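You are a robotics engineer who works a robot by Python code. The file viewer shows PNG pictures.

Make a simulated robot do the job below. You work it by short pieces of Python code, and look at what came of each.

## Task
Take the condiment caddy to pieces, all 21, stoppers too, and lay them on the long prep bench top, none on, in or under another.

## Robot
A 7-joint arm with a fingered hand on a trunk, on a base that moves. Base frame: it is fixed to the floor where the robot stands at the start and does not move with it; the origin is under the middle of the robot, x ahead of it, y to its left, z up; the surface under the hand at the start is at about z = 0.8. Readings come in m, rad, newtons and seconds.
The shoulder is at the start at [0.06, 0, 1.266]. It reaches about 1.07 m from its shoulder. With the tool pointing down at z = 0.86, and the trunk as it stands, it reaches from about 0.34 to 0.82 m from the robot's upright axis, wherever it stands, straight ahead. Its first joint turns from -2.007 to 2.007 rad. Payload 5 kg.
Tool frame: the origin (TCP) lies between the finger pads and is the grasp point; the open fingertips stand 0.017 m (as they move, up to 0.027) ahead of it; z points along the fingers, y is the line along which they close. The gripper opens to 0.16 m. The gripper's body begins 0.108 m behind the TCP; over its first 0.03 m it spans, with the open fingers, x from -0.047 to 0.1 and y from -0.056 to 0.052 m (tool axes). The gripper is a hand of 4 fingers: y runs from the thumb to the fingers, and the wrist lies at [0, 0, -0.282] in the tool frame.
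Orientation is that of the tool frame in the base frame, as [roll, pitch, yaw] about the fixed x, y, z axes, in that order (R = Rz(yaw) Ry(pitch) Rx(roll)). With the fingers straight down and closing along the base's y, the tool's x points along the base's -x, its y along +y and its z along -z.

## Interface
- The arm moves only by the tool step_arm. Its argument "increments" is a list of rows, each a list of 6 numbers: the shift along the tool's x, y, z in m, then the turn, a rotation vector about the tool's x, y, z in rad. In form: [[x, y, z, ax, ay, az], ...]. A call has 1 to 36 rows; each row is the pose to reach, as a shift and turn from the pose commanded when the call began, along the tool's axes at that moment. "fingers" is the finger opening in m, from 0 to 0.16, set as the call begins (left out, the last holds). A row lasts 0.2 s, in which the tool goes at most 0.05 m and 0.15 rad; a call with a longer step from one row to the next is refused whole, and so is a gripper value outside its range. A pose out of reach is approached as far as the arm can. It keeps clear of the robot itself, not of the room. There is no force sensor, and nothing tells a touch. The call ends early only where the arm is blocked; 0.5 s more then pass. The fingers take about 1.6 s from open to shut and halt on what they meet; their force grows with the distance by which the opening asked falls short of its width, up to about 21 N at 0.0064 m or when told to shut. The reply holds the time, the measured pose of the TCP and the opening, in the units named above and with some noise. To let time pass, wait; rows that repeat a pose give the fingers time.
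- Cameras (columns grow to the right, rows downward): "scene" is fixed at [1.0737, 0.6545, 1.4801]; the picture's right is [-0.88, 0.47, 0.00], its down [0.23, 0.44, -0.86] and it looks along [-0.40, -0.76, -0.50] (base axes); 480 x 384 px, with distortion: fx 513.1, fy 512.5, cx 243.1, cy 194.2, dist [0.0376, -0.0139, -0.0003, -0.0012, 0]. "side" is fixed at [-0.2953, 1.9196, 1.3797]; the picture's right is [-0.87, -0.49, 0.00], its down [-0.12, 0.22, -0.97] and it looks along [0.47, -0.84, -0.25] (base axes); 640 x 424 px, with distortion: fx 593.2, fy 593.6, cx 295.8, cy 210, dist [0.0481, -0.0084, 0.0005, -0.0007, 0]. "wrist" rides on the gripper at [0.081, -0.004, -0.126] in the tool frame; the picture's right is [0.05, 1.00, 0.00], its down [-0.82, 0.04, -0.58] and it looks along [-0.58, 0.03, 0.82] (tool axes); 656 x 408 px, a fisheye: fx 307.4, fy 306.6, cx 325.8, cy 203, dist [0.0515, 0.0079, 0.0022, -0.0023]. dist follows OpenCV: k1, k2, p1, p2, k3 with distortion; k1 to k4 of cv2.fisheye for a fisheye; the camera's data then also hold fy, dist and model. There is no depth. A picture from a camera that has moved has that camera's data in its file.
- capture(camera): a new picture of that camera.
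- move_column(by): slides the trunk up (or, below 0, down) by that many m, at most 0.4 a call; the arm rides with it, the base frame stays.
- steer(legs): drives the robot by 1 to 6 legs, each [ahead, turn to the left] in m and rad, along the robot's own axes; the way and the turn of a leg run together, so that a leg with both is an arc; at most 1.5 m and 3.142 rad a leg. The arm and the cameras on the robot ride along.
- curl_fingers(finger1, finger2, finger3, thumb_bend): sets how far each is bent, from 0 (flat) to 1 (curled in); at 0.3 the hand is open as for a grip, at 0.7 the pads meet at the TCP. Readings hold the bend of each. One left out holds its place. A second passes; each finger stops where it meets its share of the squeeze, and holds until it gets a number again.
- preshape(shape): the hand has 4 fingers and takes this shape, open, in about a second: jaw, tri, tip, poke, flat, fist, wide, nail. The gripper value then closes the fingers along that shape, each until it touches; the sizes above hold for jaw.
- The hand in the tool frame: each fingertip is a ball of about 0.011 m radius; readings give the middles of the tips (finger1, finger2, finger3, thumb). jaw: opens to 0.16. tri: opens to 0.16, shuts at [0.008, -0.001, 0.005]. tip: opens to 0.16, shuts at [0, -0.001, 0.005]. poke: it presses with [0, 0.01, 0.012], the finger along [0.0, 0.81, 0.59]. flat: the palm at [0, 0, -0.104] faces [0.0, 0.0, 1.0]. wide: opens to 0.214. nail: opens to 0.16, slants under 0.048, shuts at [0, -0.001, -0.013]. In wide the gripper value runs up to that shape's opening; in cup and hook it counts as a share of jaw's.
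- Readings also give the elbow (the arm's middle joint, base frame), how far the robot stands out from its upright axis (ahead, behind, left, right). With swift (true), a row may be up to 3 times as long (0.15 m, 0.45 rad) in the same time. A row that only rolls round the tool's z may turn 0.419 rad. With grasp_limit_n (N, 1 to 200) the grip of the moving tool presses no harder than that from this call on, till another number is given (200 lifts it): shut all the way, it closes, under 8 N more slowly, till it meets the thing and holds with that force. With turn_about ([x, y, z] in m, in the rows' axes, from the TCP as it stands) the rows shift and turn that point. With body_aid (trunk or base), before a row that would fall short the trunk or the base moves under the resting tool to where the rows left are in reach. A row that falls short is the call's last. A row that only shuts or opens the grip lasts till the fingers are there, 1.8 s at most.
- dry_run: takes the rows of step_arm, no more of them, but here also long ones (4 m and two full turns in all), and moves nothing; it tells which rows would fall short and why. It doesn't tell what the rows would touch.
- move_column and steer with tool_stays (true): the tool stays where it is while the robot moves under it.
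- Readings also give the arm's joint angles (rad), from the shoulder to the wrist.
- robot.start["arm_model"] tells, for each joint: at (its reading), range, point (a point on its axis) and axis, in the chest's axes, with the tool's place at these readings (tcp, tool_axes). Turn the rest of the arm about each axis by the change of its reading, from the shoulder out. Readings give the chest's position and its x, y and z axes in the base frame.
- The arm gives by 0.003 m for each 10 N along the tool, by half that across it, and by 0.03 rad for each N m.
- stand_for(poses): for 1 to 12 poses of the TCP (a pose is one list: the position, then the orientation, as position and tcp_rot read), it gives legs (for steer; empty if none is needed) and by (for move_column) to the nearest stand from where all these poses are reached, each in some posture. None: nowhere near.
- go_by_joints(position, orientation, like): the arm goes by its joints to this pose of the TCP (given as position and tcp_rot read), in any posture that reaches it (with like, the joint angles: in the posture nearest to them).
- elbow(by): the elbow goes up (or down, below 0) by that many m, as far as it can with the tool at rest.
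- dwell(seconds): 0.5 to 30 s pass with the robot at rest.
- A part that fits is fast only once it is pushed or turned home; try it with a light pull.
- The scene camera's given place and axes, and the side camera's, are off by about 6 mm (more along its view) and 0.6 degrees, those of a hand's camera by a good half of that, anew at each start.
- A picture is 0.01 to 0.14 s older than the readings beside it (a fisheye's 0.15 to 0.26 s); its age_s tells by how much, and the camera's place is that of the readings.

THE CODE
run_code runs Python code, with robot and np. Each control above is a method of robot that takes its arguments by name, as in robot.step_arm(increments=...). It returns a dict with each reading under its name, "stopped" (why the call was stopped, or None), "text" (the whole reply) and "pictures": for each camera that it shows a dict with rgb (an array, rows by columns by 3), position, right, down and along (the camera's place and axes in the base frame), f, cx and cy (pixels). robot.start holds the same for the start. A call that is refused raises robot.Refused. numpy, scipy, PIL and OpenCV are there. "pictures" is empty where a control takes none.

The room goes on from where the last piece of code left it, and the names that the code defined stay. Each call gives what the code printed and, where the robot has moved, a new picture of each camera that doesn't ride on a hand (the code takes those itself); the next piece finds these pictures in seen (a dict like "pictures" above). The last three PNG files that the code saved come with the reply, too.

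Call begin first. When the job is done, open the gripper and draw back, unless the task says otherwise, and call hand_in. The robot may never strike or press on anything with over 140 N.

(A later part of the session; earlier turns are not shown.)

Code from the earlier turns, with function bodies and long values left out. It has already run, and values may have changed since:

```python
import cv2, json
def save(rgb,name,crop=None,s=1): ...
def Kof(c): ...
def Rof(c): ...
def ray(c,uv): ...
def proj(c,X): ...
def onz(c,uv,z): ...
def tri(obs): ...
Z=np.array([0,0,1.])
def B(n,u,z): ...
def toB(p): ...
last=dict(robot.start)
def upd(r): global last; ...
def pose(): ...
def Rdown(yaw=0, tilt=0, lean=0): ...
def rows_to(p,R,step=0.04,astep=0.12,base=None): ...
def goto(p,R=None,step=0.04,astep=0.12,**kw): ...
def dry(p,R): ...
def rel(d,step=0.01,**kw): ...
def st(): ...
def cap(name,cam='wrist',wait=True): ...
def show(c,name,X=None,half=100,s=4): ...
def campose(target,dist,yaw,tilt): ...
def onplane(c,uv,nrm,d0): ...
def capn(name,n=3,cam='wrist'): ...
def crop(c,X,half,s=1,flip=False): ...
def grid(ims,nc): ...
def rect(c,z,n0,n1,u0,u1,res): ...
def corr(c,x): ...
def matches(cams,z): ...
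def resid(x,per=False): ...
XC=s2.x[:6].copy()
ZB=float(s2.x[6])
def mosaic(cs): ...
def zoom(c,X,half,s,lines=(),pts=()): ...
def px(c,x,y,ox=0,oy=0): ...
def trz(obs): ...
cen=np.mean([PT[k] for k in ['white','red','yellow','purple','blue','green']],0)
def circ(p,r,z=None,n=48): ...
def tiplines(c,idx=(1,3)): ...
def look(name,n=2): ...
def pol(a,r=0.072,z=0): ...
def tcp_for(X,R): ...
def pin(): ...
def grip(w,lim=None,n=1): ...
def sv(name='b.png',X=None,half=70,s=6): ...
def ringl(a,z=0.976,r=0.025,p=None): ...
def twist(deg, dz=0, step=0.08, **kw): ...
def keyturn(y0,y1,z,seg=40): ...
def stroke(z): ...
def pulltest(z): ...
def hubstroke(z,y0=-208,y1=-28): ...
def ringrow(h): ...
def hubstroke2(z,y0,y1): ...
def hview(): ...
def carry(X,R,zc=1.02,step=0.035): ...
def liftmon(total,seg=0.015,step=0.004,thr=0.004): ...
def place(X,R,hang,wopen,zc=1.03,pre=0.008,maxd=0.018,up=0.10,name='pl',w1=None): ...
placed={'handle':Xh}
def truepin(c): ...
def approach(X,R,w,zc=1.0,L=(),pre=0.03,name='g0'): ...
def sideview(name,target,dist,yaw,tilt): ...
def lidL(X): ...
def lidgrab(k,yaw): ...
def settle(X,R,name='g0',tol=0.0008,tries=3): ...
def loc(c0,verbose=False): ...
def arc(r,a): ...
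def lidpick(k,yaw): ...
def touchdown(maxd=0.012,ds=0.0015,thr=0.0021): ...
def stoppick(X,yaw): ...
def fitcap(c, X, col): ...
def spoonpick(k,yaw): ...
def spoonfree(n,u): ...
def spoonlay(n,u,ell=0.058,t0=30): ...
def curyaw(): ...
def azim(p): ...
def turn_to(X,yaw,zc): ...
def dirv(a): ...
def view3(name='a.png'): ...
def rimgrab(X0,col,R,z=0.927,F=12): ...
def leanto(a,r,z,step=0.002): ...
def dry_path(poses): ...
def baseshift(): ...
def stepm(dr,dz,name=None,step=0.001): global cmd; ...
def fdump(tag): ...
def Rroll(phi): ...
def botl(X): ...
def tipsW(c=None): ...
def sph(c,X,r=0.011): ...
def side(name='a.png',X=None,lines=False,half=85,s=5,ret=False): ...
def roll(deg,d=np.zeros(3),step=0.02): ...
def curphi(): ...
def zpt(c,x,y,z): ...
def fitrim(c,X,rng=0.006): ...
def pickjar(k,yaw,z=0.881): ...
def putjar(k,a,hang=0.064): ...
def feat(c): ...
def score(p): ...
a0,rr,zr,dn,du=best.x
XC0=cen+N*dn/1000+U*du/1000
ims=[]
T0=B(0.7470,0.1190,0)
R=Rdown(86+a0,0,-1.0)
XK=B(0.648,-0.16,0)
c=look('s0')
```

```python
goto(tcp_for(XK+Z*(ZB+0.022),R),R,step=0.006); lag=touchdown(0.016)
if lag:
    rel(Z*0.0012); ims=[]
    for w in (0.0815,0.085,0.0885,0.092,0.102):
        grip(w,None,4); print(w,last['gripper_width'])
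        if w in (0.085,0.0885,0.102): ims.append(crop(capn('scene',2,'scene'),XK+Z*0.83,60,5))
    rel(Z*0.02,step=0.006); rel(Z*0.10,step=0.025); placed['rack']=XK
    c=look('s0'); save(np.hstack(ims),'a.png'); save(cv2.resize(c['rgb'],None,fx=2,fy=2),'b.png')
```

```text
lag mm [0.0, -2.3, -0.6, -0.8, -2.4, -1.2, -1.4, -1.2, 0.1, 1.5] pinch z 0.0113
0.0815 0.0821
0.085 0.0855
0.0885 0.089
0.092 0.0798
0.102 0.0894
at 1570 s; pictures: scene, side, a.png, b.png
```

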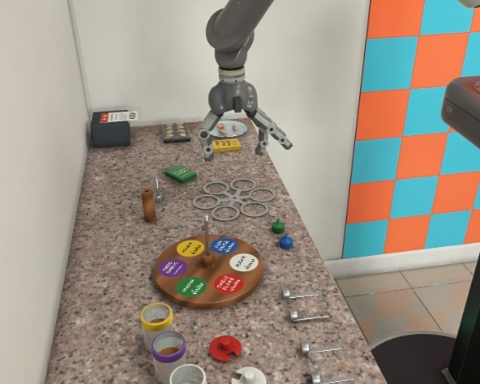

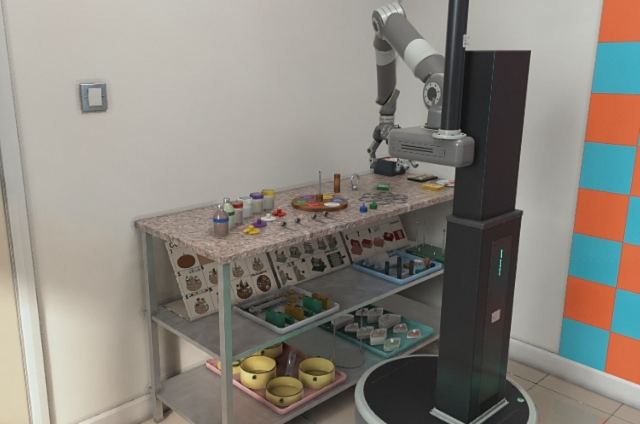

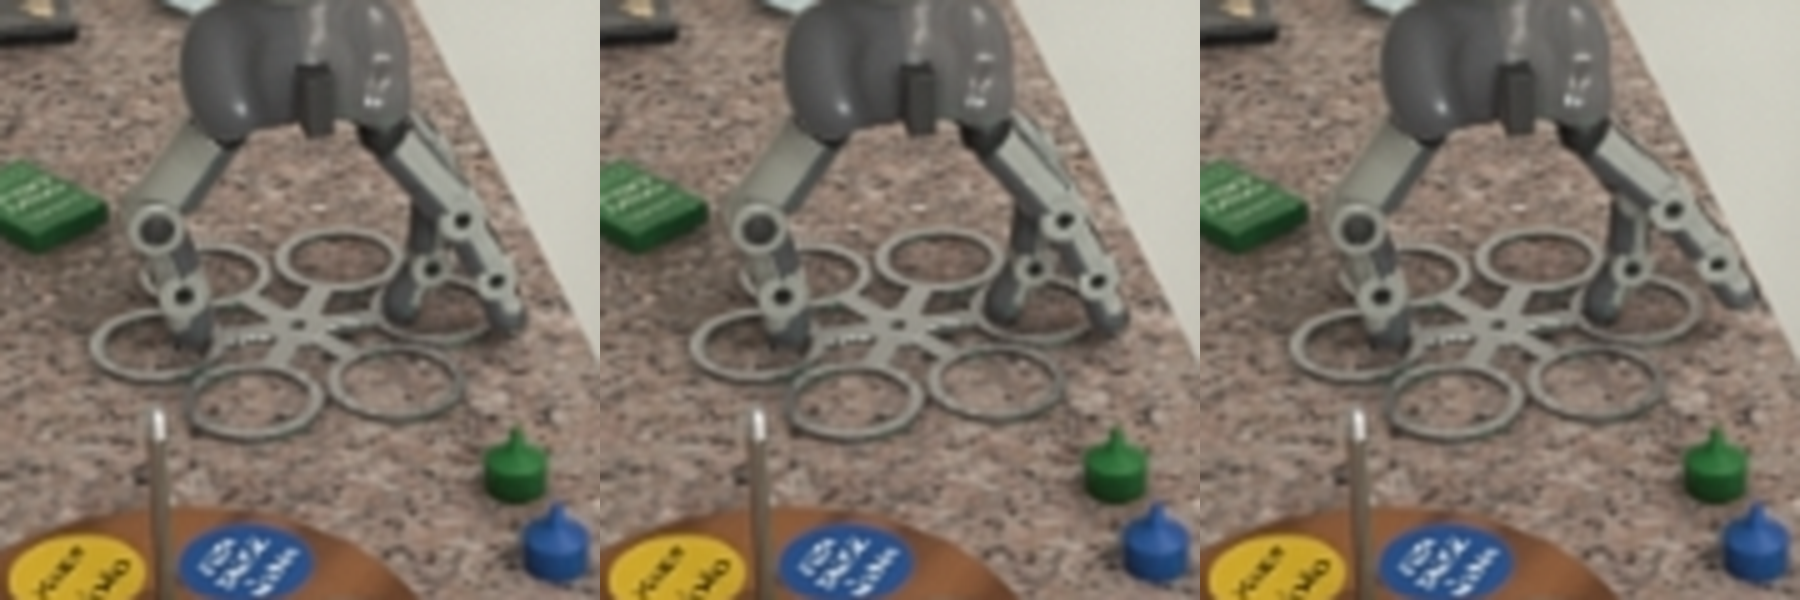

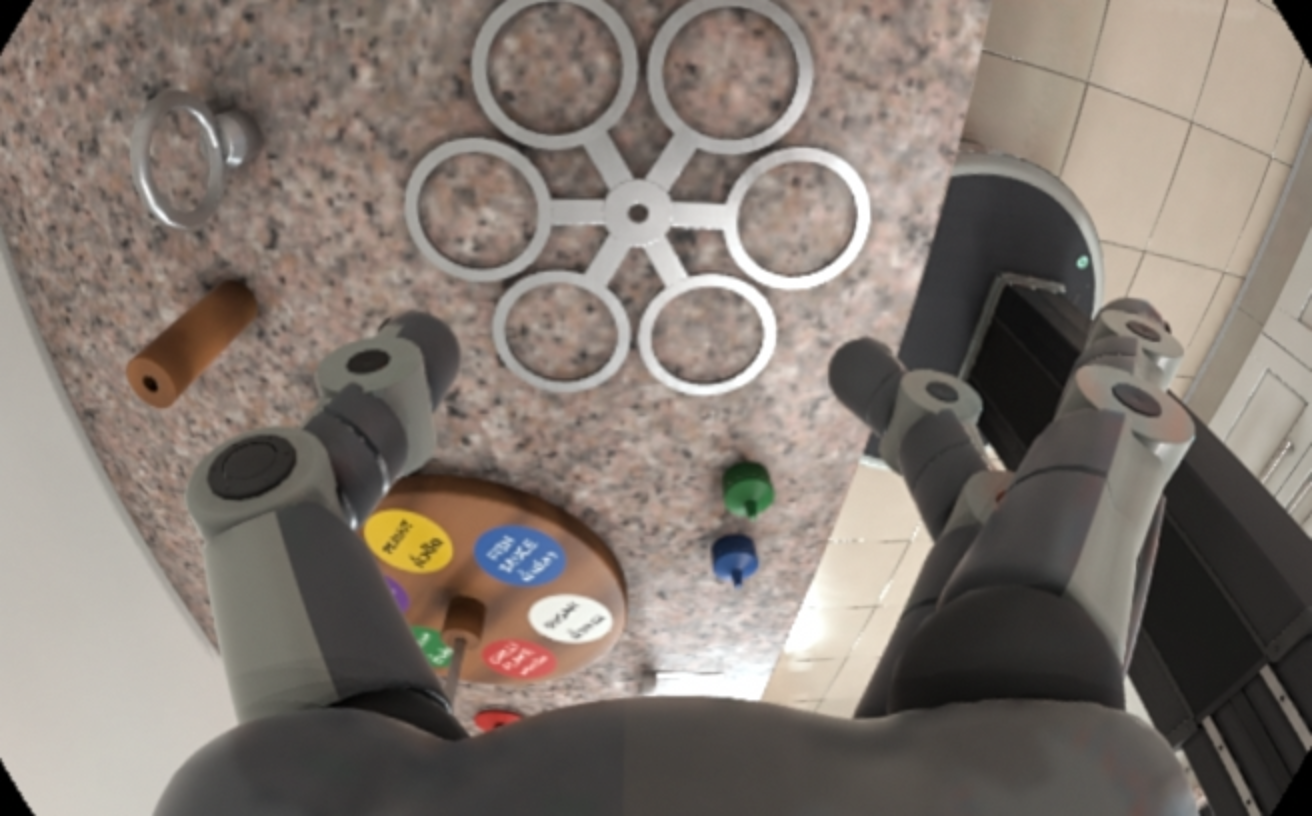

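```python
R=Rdown(90,0,-2.3); XP=XC0.copy()
carry(XP,R,1.0); grip(0.044,200,3); goto(tcp_for(XP+Z*0.90,R),R,step=0.02); goto(tcp_for(XP+Z*0.87,R),R,step=0.012)
c=look('s1'); print(toB(truepin(c)),toB(XP))
save(zoom(c,XP+Z*0.845,60,7,[circ(XP,0.0135,0.8485),circ(XP,0.0135,0.817),circ(XP,0.004,0.8485)]),'a.png')
```

```text
[0.7497 0.1176 0.8698] [0.7492 0.1183 0.    ]
at 1578 s; pictures: scene, side, a.png
```

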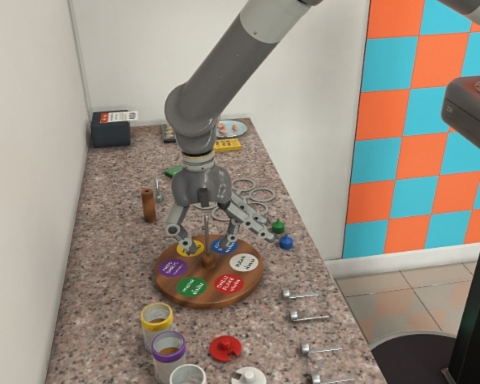

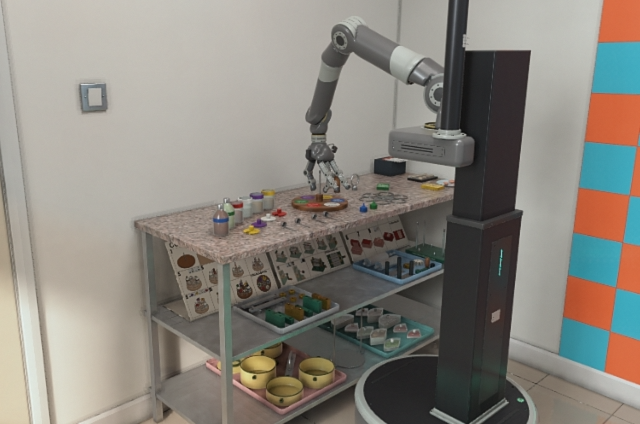

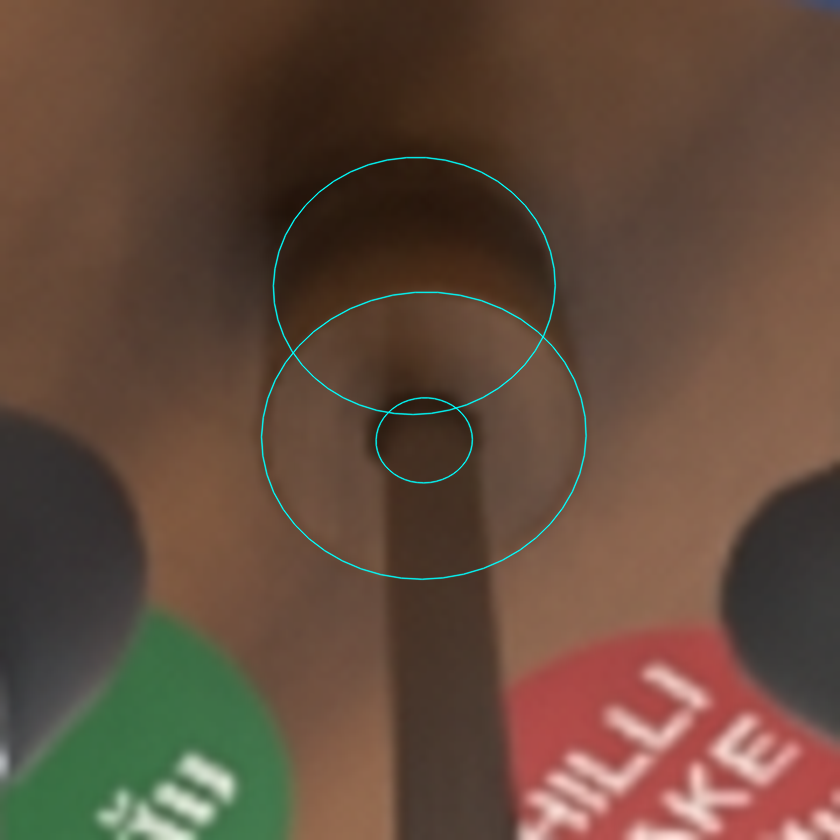

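```python
X=XP*[1,1,0]+Z*0.8415
rel(X+Z*0.008-truepin(c),step=0.006); c=settle(X,R,tries=4,tol=0.0012)
grip(0.0,8,6); print(last['gripper_width'],last['fingertips']); c=look('s0'); print([toB(t) for t in tipsW(c)]); ims=[zoom(c,pin(),90,3.3)]
T0=truepin(c)
for k in range(2):
    e=np.clip((T0-truepin(c))*[1,1,0]*0.6,-0.001,0.001)
    z0=pose()[0][2]; rel(e+Z*0.010,step=0.003); c=look('s0'); lag=z0+0.010-pose()[0][2]
    print(toB(truepin(c)),round(lag*1000,1),last['gripper_width'])
ims.append(zoom(c,pin(),90,3.3)); save(np.hstack(ims),'a.png'); sv('b.png',X=cen+Z*0.86,half=50,s=8); print(baseshift())
```

```text
settled err mm [-0.8967 -0.5664  0.4639]
0.0234 [[0.0296, 0.1011, 0.001], [0.0, 0.0207, 0.0055], [-0.0298, 0.1028, 0.0014], [0.0001, -0.0239, 0.004]]
[array([0.6533, 0.0887, 0.8465]), array([0.728 , 0.1178, 0.842 ]), array([0.654 , 0.1478, 0.8458]), array([0.7726, 0.1178, 0.8418])]
[0.7495 0.1193 0.8531] -0.7 0.0234
[0.7498 0.1184 0.8613] 1.7 0.0233
[(0.25, 0.0), (0.75, -0.25), (0.75, -0.25)]
at 1589 s; pictures: scene, side, a.png, b.png
```

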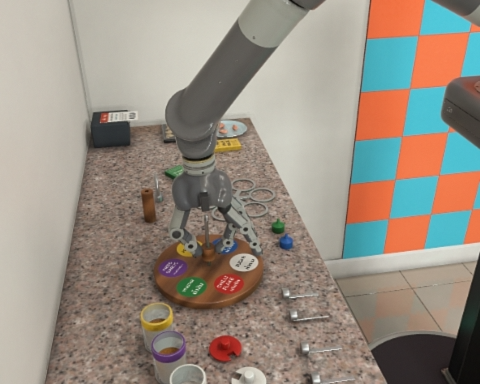

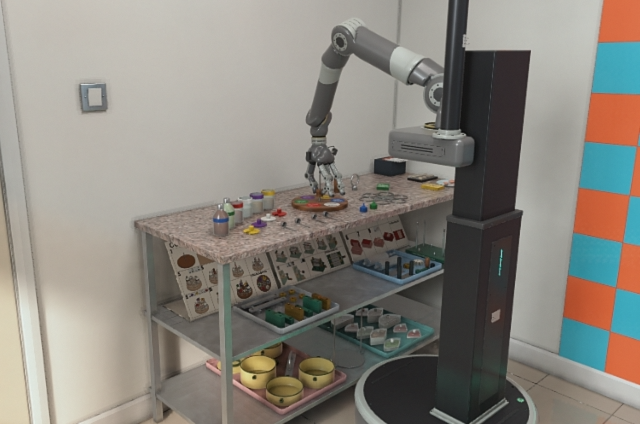

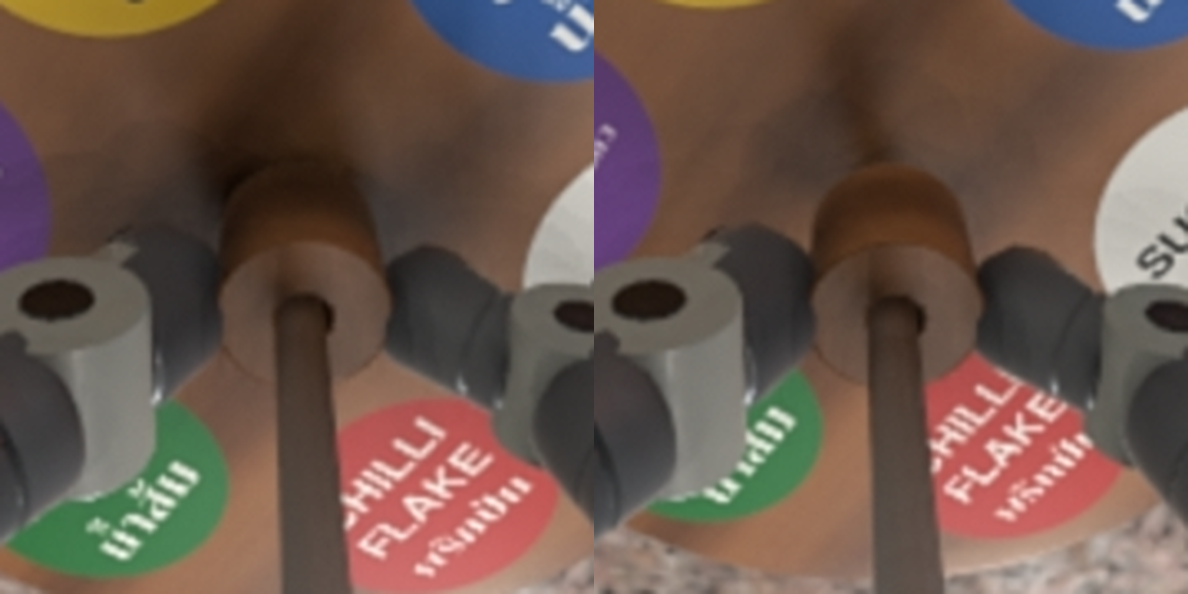

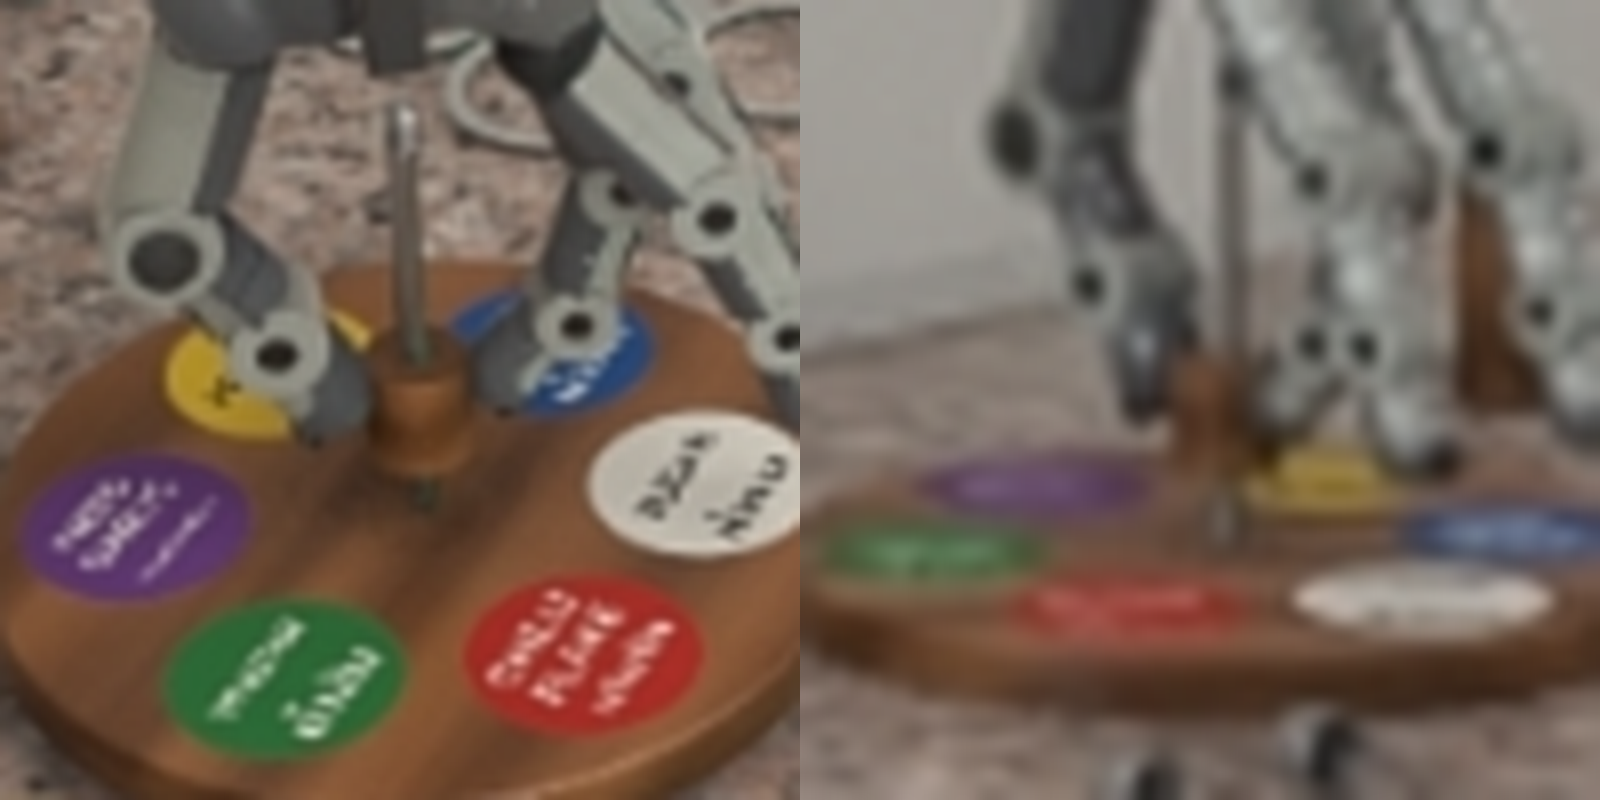

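```python
T0=B(0.7498,0.1184,0); ims=[]
for k in range(10):
    e=np.clip((T0-truepin(c))*[1,1,0]*0.6,-0.001,0.001)
    z0=pose()[0][2]; rel(e+Z*0.012,step=0.004); c=look('s0'); lag=z0+0.012-pose()[0][2]
    print(toB(truepin(c)),round(lag*1000,1),last['gripper_width'])
    if k in (3,6,9): ims.append(crop(capn('scene',2,'scene'),cen+Z*0.90,75,4))
    if lag>0.004 or last['gripper_width']<0.020: print('stop'); break
if ims: save(np.hstack(ims),'a.png')
sv('b.png',X=cen+Z*0.91); print(baseshift())
```

```text
[0.7486 0.1195 0.8734] -0.7 0.0233
[0.7492 0.1172 0.8846] 1.2 0.0233
[0.7503 0.1168 0.8974] -1.7 0.0234
[0.7501 0.1181 0.91  ] 0.1 0.0233
[0.7476 0.1187 0.9213] -0.4 0.023
[0.7496 0.1181 0.9342] -0.3 0.0229
[0.7496 0.1182 0.9452] 0.8 0.0229
[0.7495 0.1197 0.9565] 0.6 0.0229
[0.7496 0.1175 0.9692] -0.8 0.0229
[0.7504 0.1193 0.9818] -0.4 0.0229
[(0.5, 0.0), (1.0, -0.25), (0.5, -0.25)]
at 1606 s; pictures: scene, side, a.png, b.png
```

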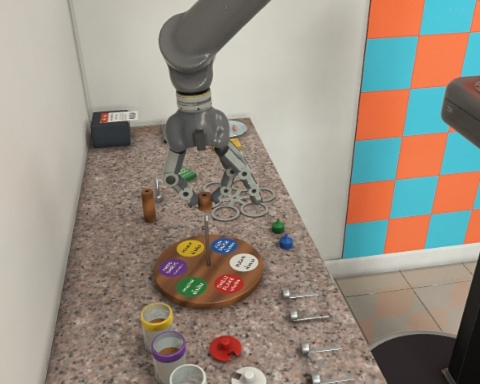

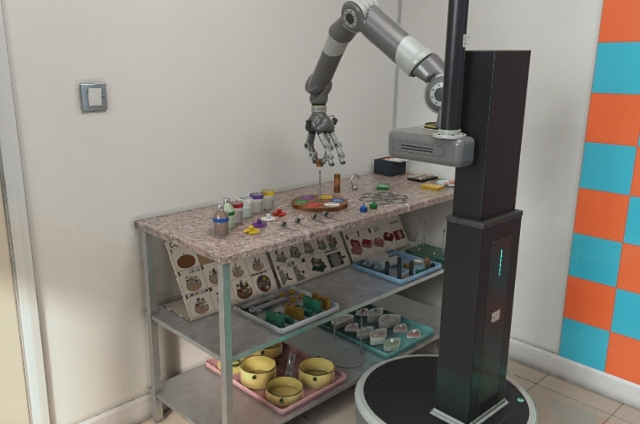

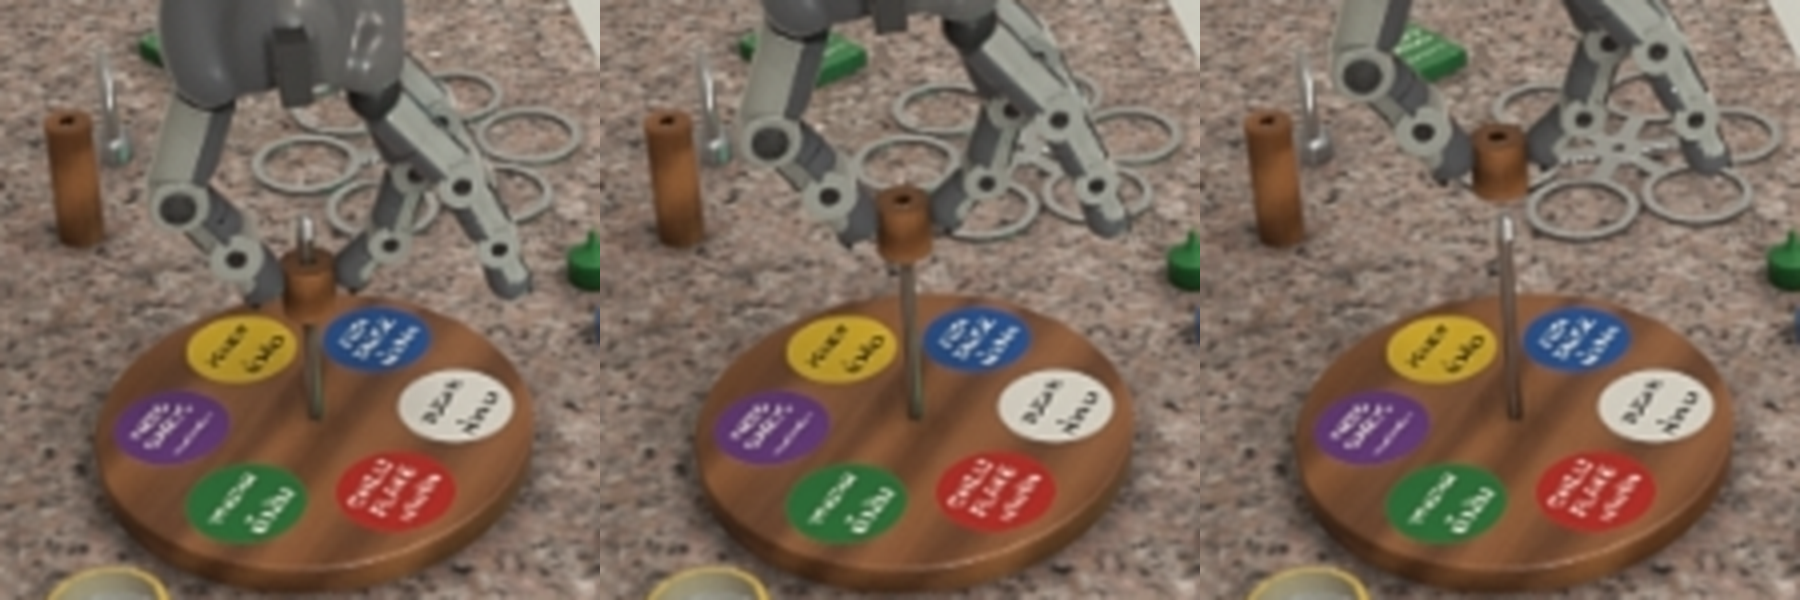

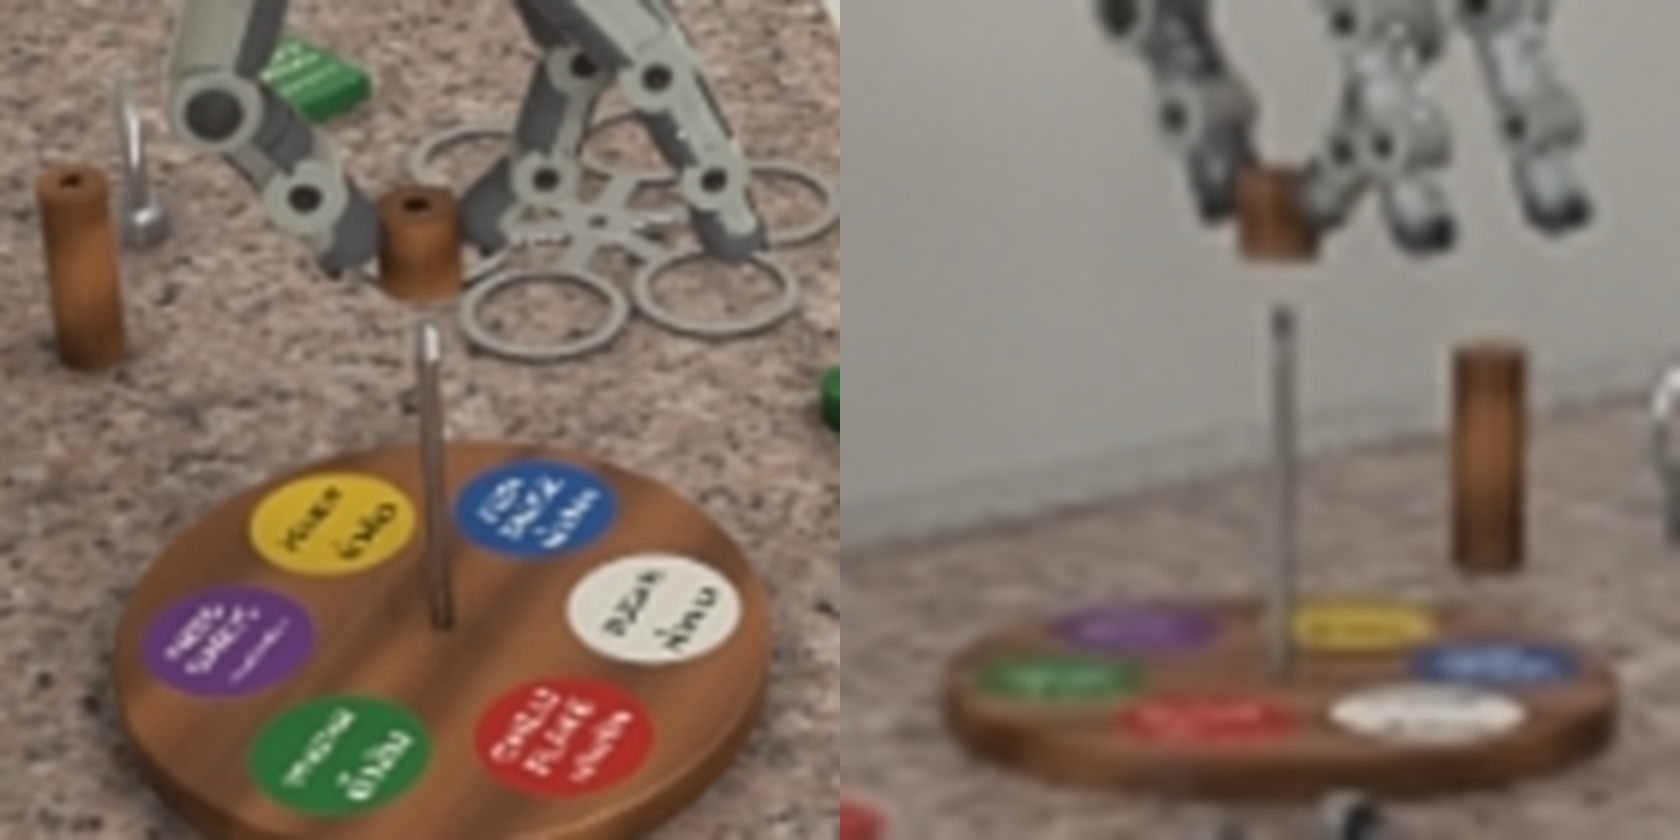

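```python
X=B(0.575,0.137,0); ok=place(X,R,0.023,0.042,zc=1.0,up=0.12); print(ok)
if ok: placed['spacer']=X
print(len(placed),list(placed))
```

```text
lag mm [0.0, 1.7, 1.0, 0.6, 0.4, 0.4, 1.2, 1.0, 0.5, 1.8, 1.9, 1.9, 2.3] pinch z 0.0156
no touch
False
19 ['handle', 'sleeve', 'lid_red', 'lid_white', 'lid_purple', 'lid_yellow', 'spoon1', 'spoon2', 'spoon3', 'spoon4', 'stopper_blue', 'bottle_blue', 'stopper_green', 'bottle_green', 'jar_red', 'jar_white', 'jar_purple', 'jar_yellow', 'rack']
at 1617 s; pictures: scene, side
```

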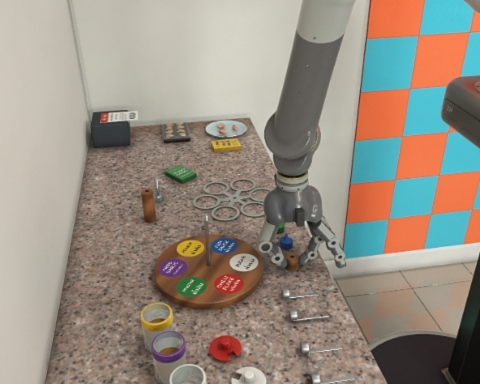

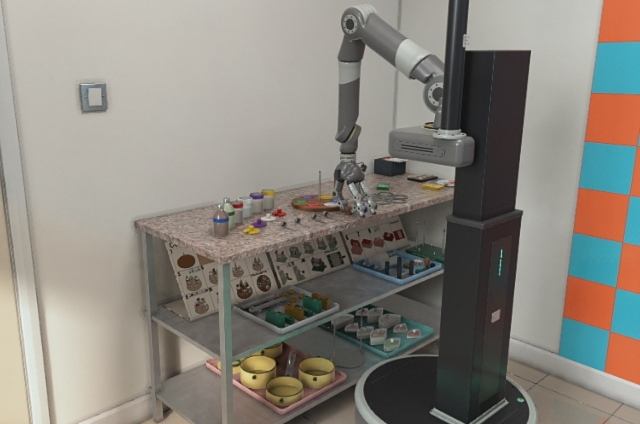

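```python
c=look('s0'); print(toB(truepin(c)),last['gripper_width'],last['fingertips'])
save(zoom(c,pin(),90,4.5,[circ(truepin(c),0.0135,ZB),circ(truepin(c),0.0135,ZB+0.0315)]),'a.png'); sv('b.png',X=pin(),half=36,s=11)
```

```text
[0.5798 0.1363 0.8182] 0.0219 [[0.0293, 0.0942, 0.005], [-0.0001, 0.0203, 0.0062], [-0.0301, 0.0947, 0.0046], [0.0002, -0.0229, 0.0044]]
at 1617 s; pictures: scene, side, a.png, b.png
```

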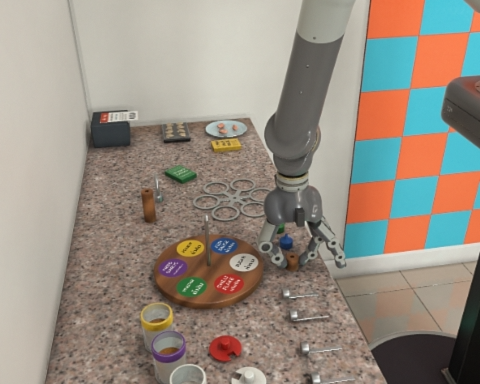

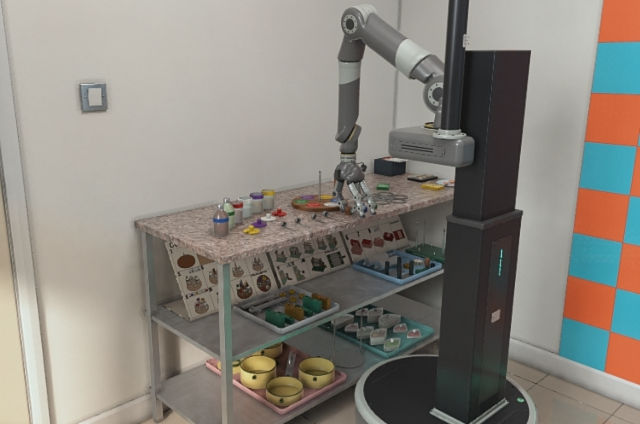

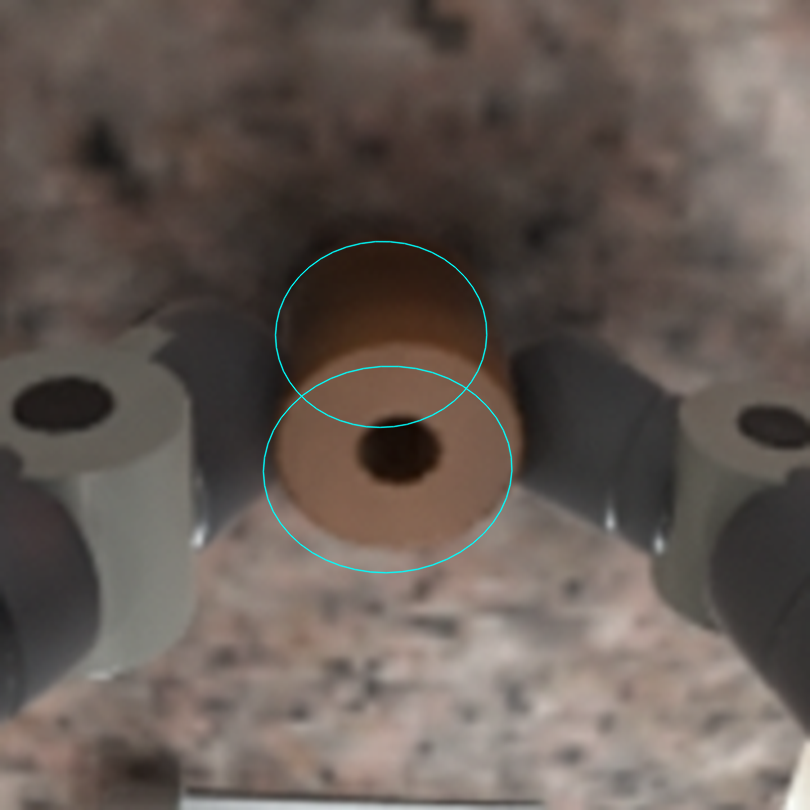

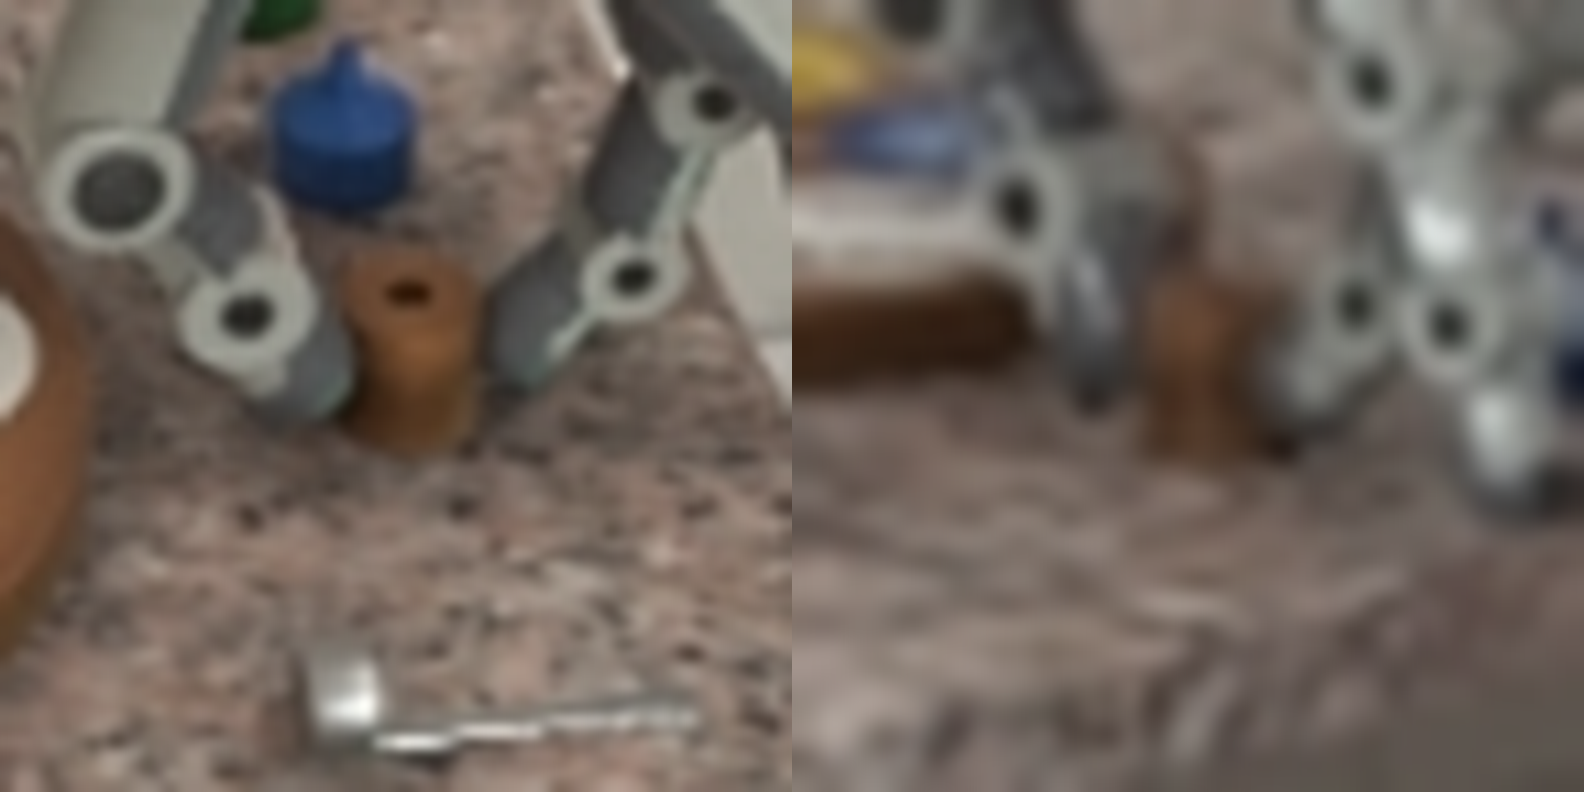

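```python
rel(Z*0.001); grip(0.029,None,3); grip(0.042,200,2); rel(Z*0.03,step=0.008); placed['spacer']=X
R=Rdown(90,0,0); goto(tcp_for(X+Z*1.06,R),R,step=0.03); grip(0.16,200,6)
views=[]
for (n_,u_) in ((0.70,-0.05),(0.70,0.27),(0.68,0.56)):
    Xv=B(n_,u_,1.08); goto(tcp_for(Xv,R),R,step=0.035); c=look('v'); views.append(c)
for c,nm in zip(views,('a.png','b.png','c.png')): save(cv2.resize(c['rgb'],None,fx=2.2,fy=2.2,interpolation=cv2.INTER_CUBIC),nm)
```

```text
at 1633 s; pictures: scene, side, a.png, b.png, c.png
```

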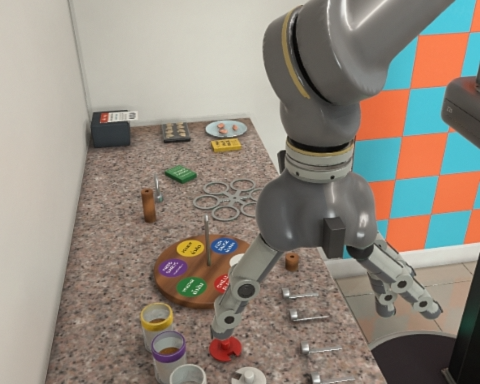

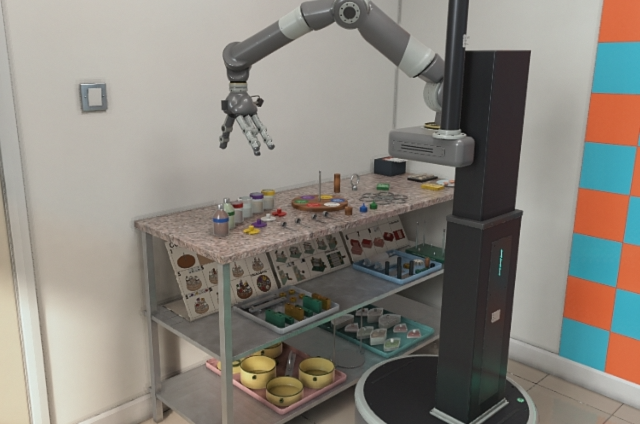

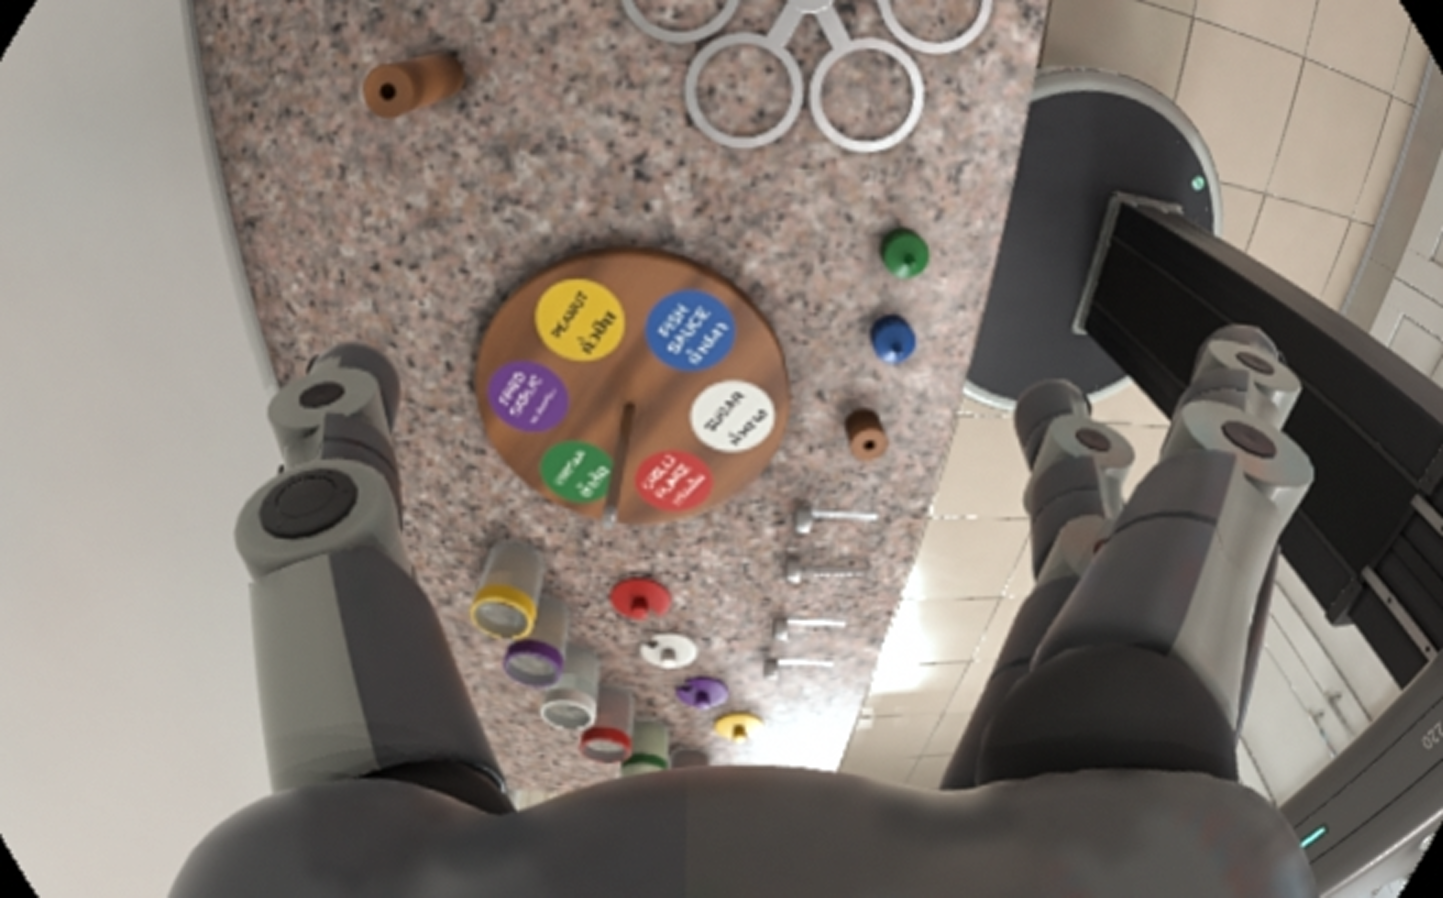

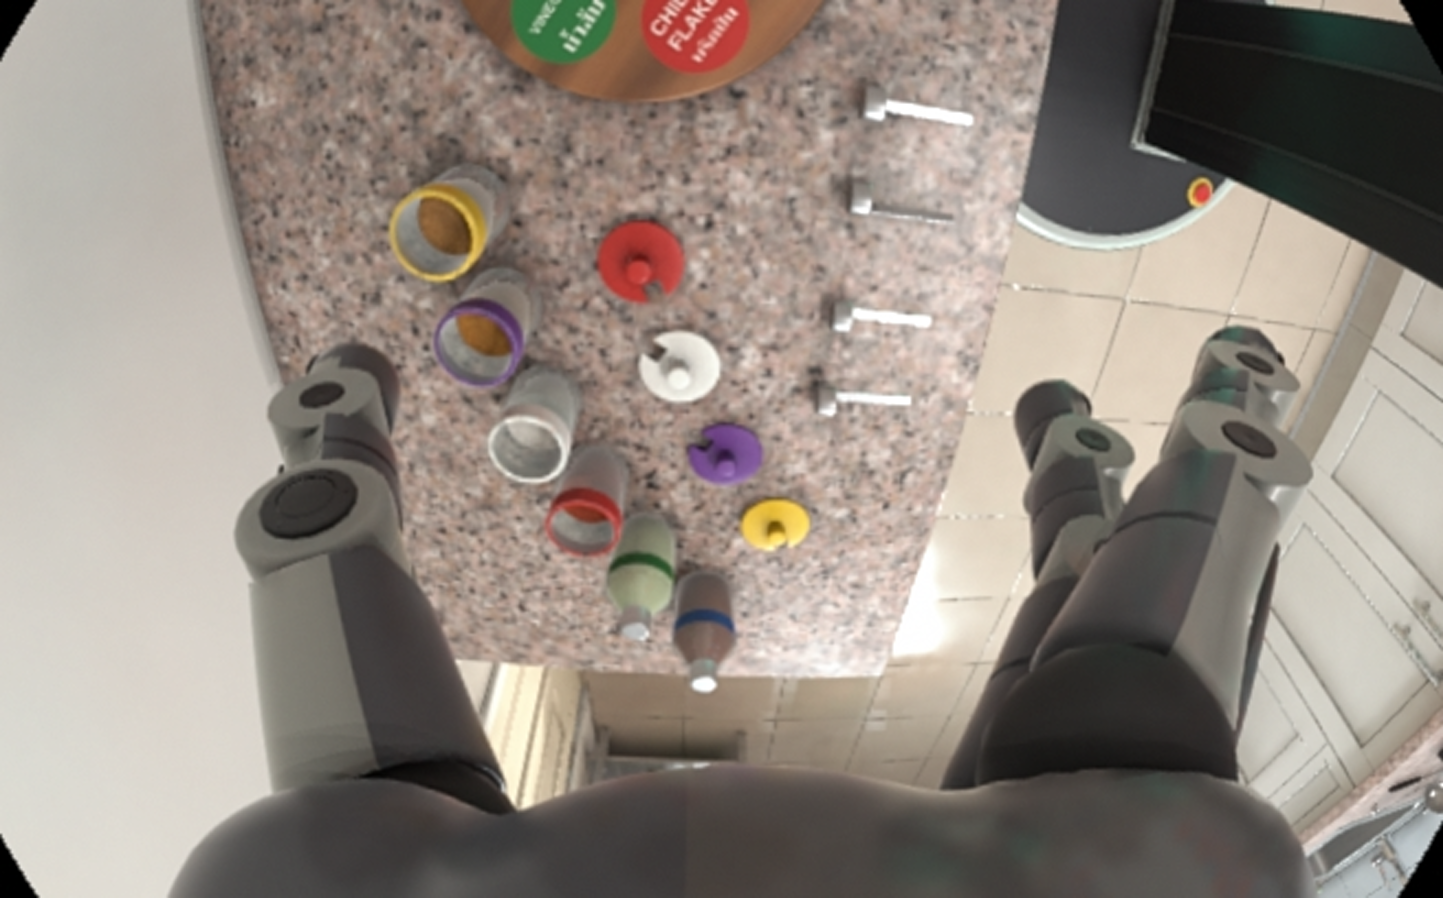

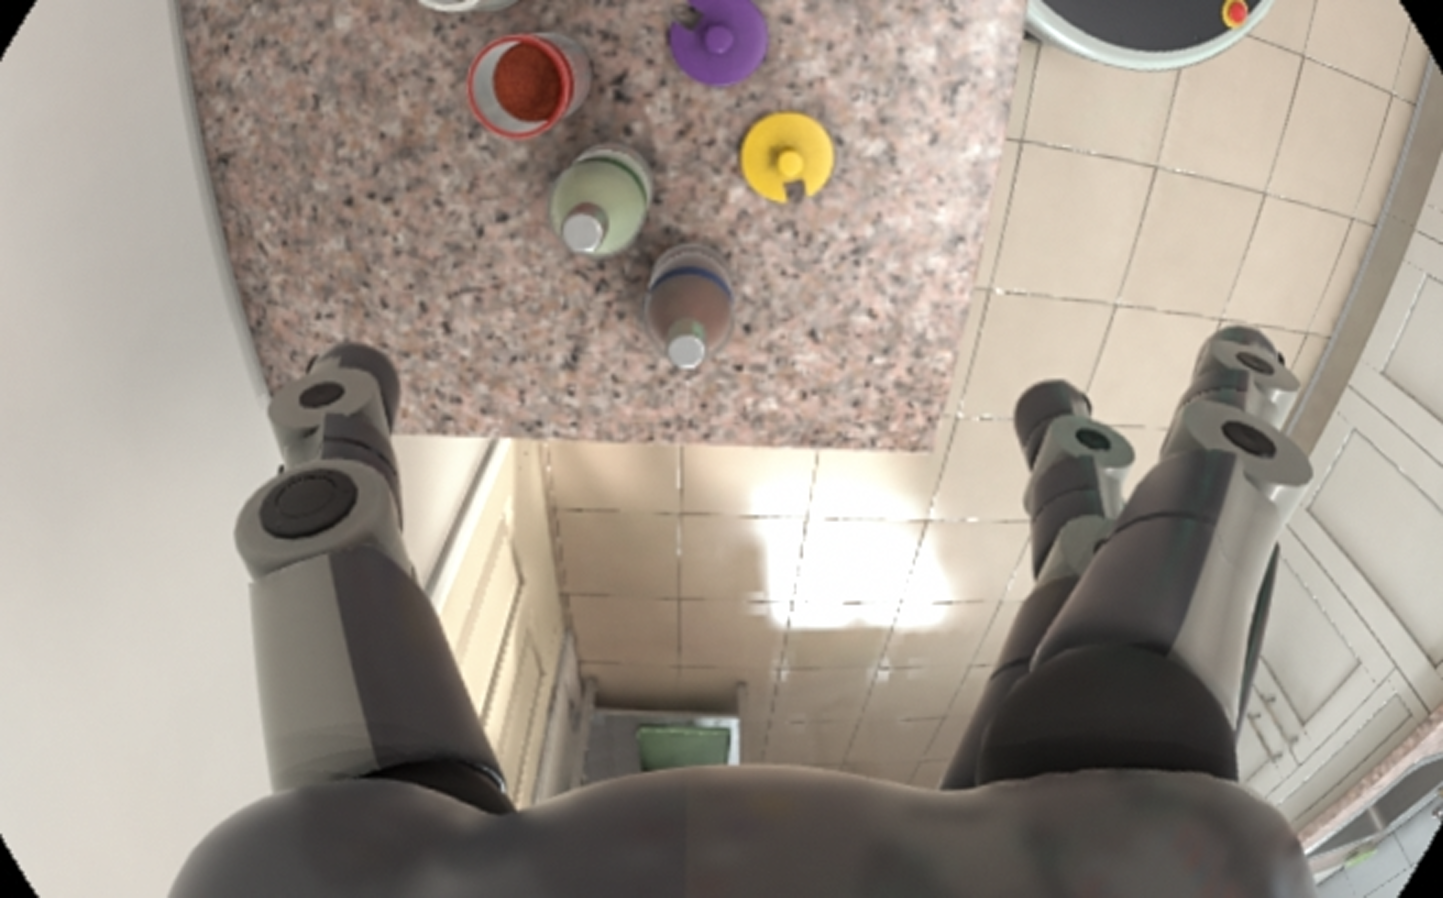

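```python
Rv=Rdown(90,45,0); Xv=B(0.50,0.45,1.15)
print(dry(tcp_for(Xv,Rv),Rv)[:200])
goto(tcp_for(B(0.55,0.42,1.15),R),R,step=0.035); goto(tcp_for(Xv,Rv),Rv,astep=0.1); st()
upd(robot.dwell(seconds=0.5)); cA=corr(capn('w1',3),XC); save(cv2.resize(cA['rgb'][::-1,::-1].copy(),None,fx=2.4,fy=2.4,interpolation=cv2.INTER_CUBIC),'a.png'); print(toB(cA['position']),toB(cA['along']))
```

```text
every row is in reach
fingertips at the last pose, as now bent (base frame): [[0.486, 0.279, 1.141], [0.53, 0.302, 1.148], [0.499, 0.319, 1.185], [0.703, 0.244, 1.15]]
t 1637.3 B [0.5002 0.4465 1.1523] w 0.1592 bend [0.02, 0.3, 0.02, 0.3] q [-0.827, 0.126, -0.555, 2.4, -1.623, -1.018, -0.417]
[0.5047 0.2947 1.1884] [-0.0328  0.9844 -0.173 ]
at 1638 s; pictures: scene, side, a.png
```

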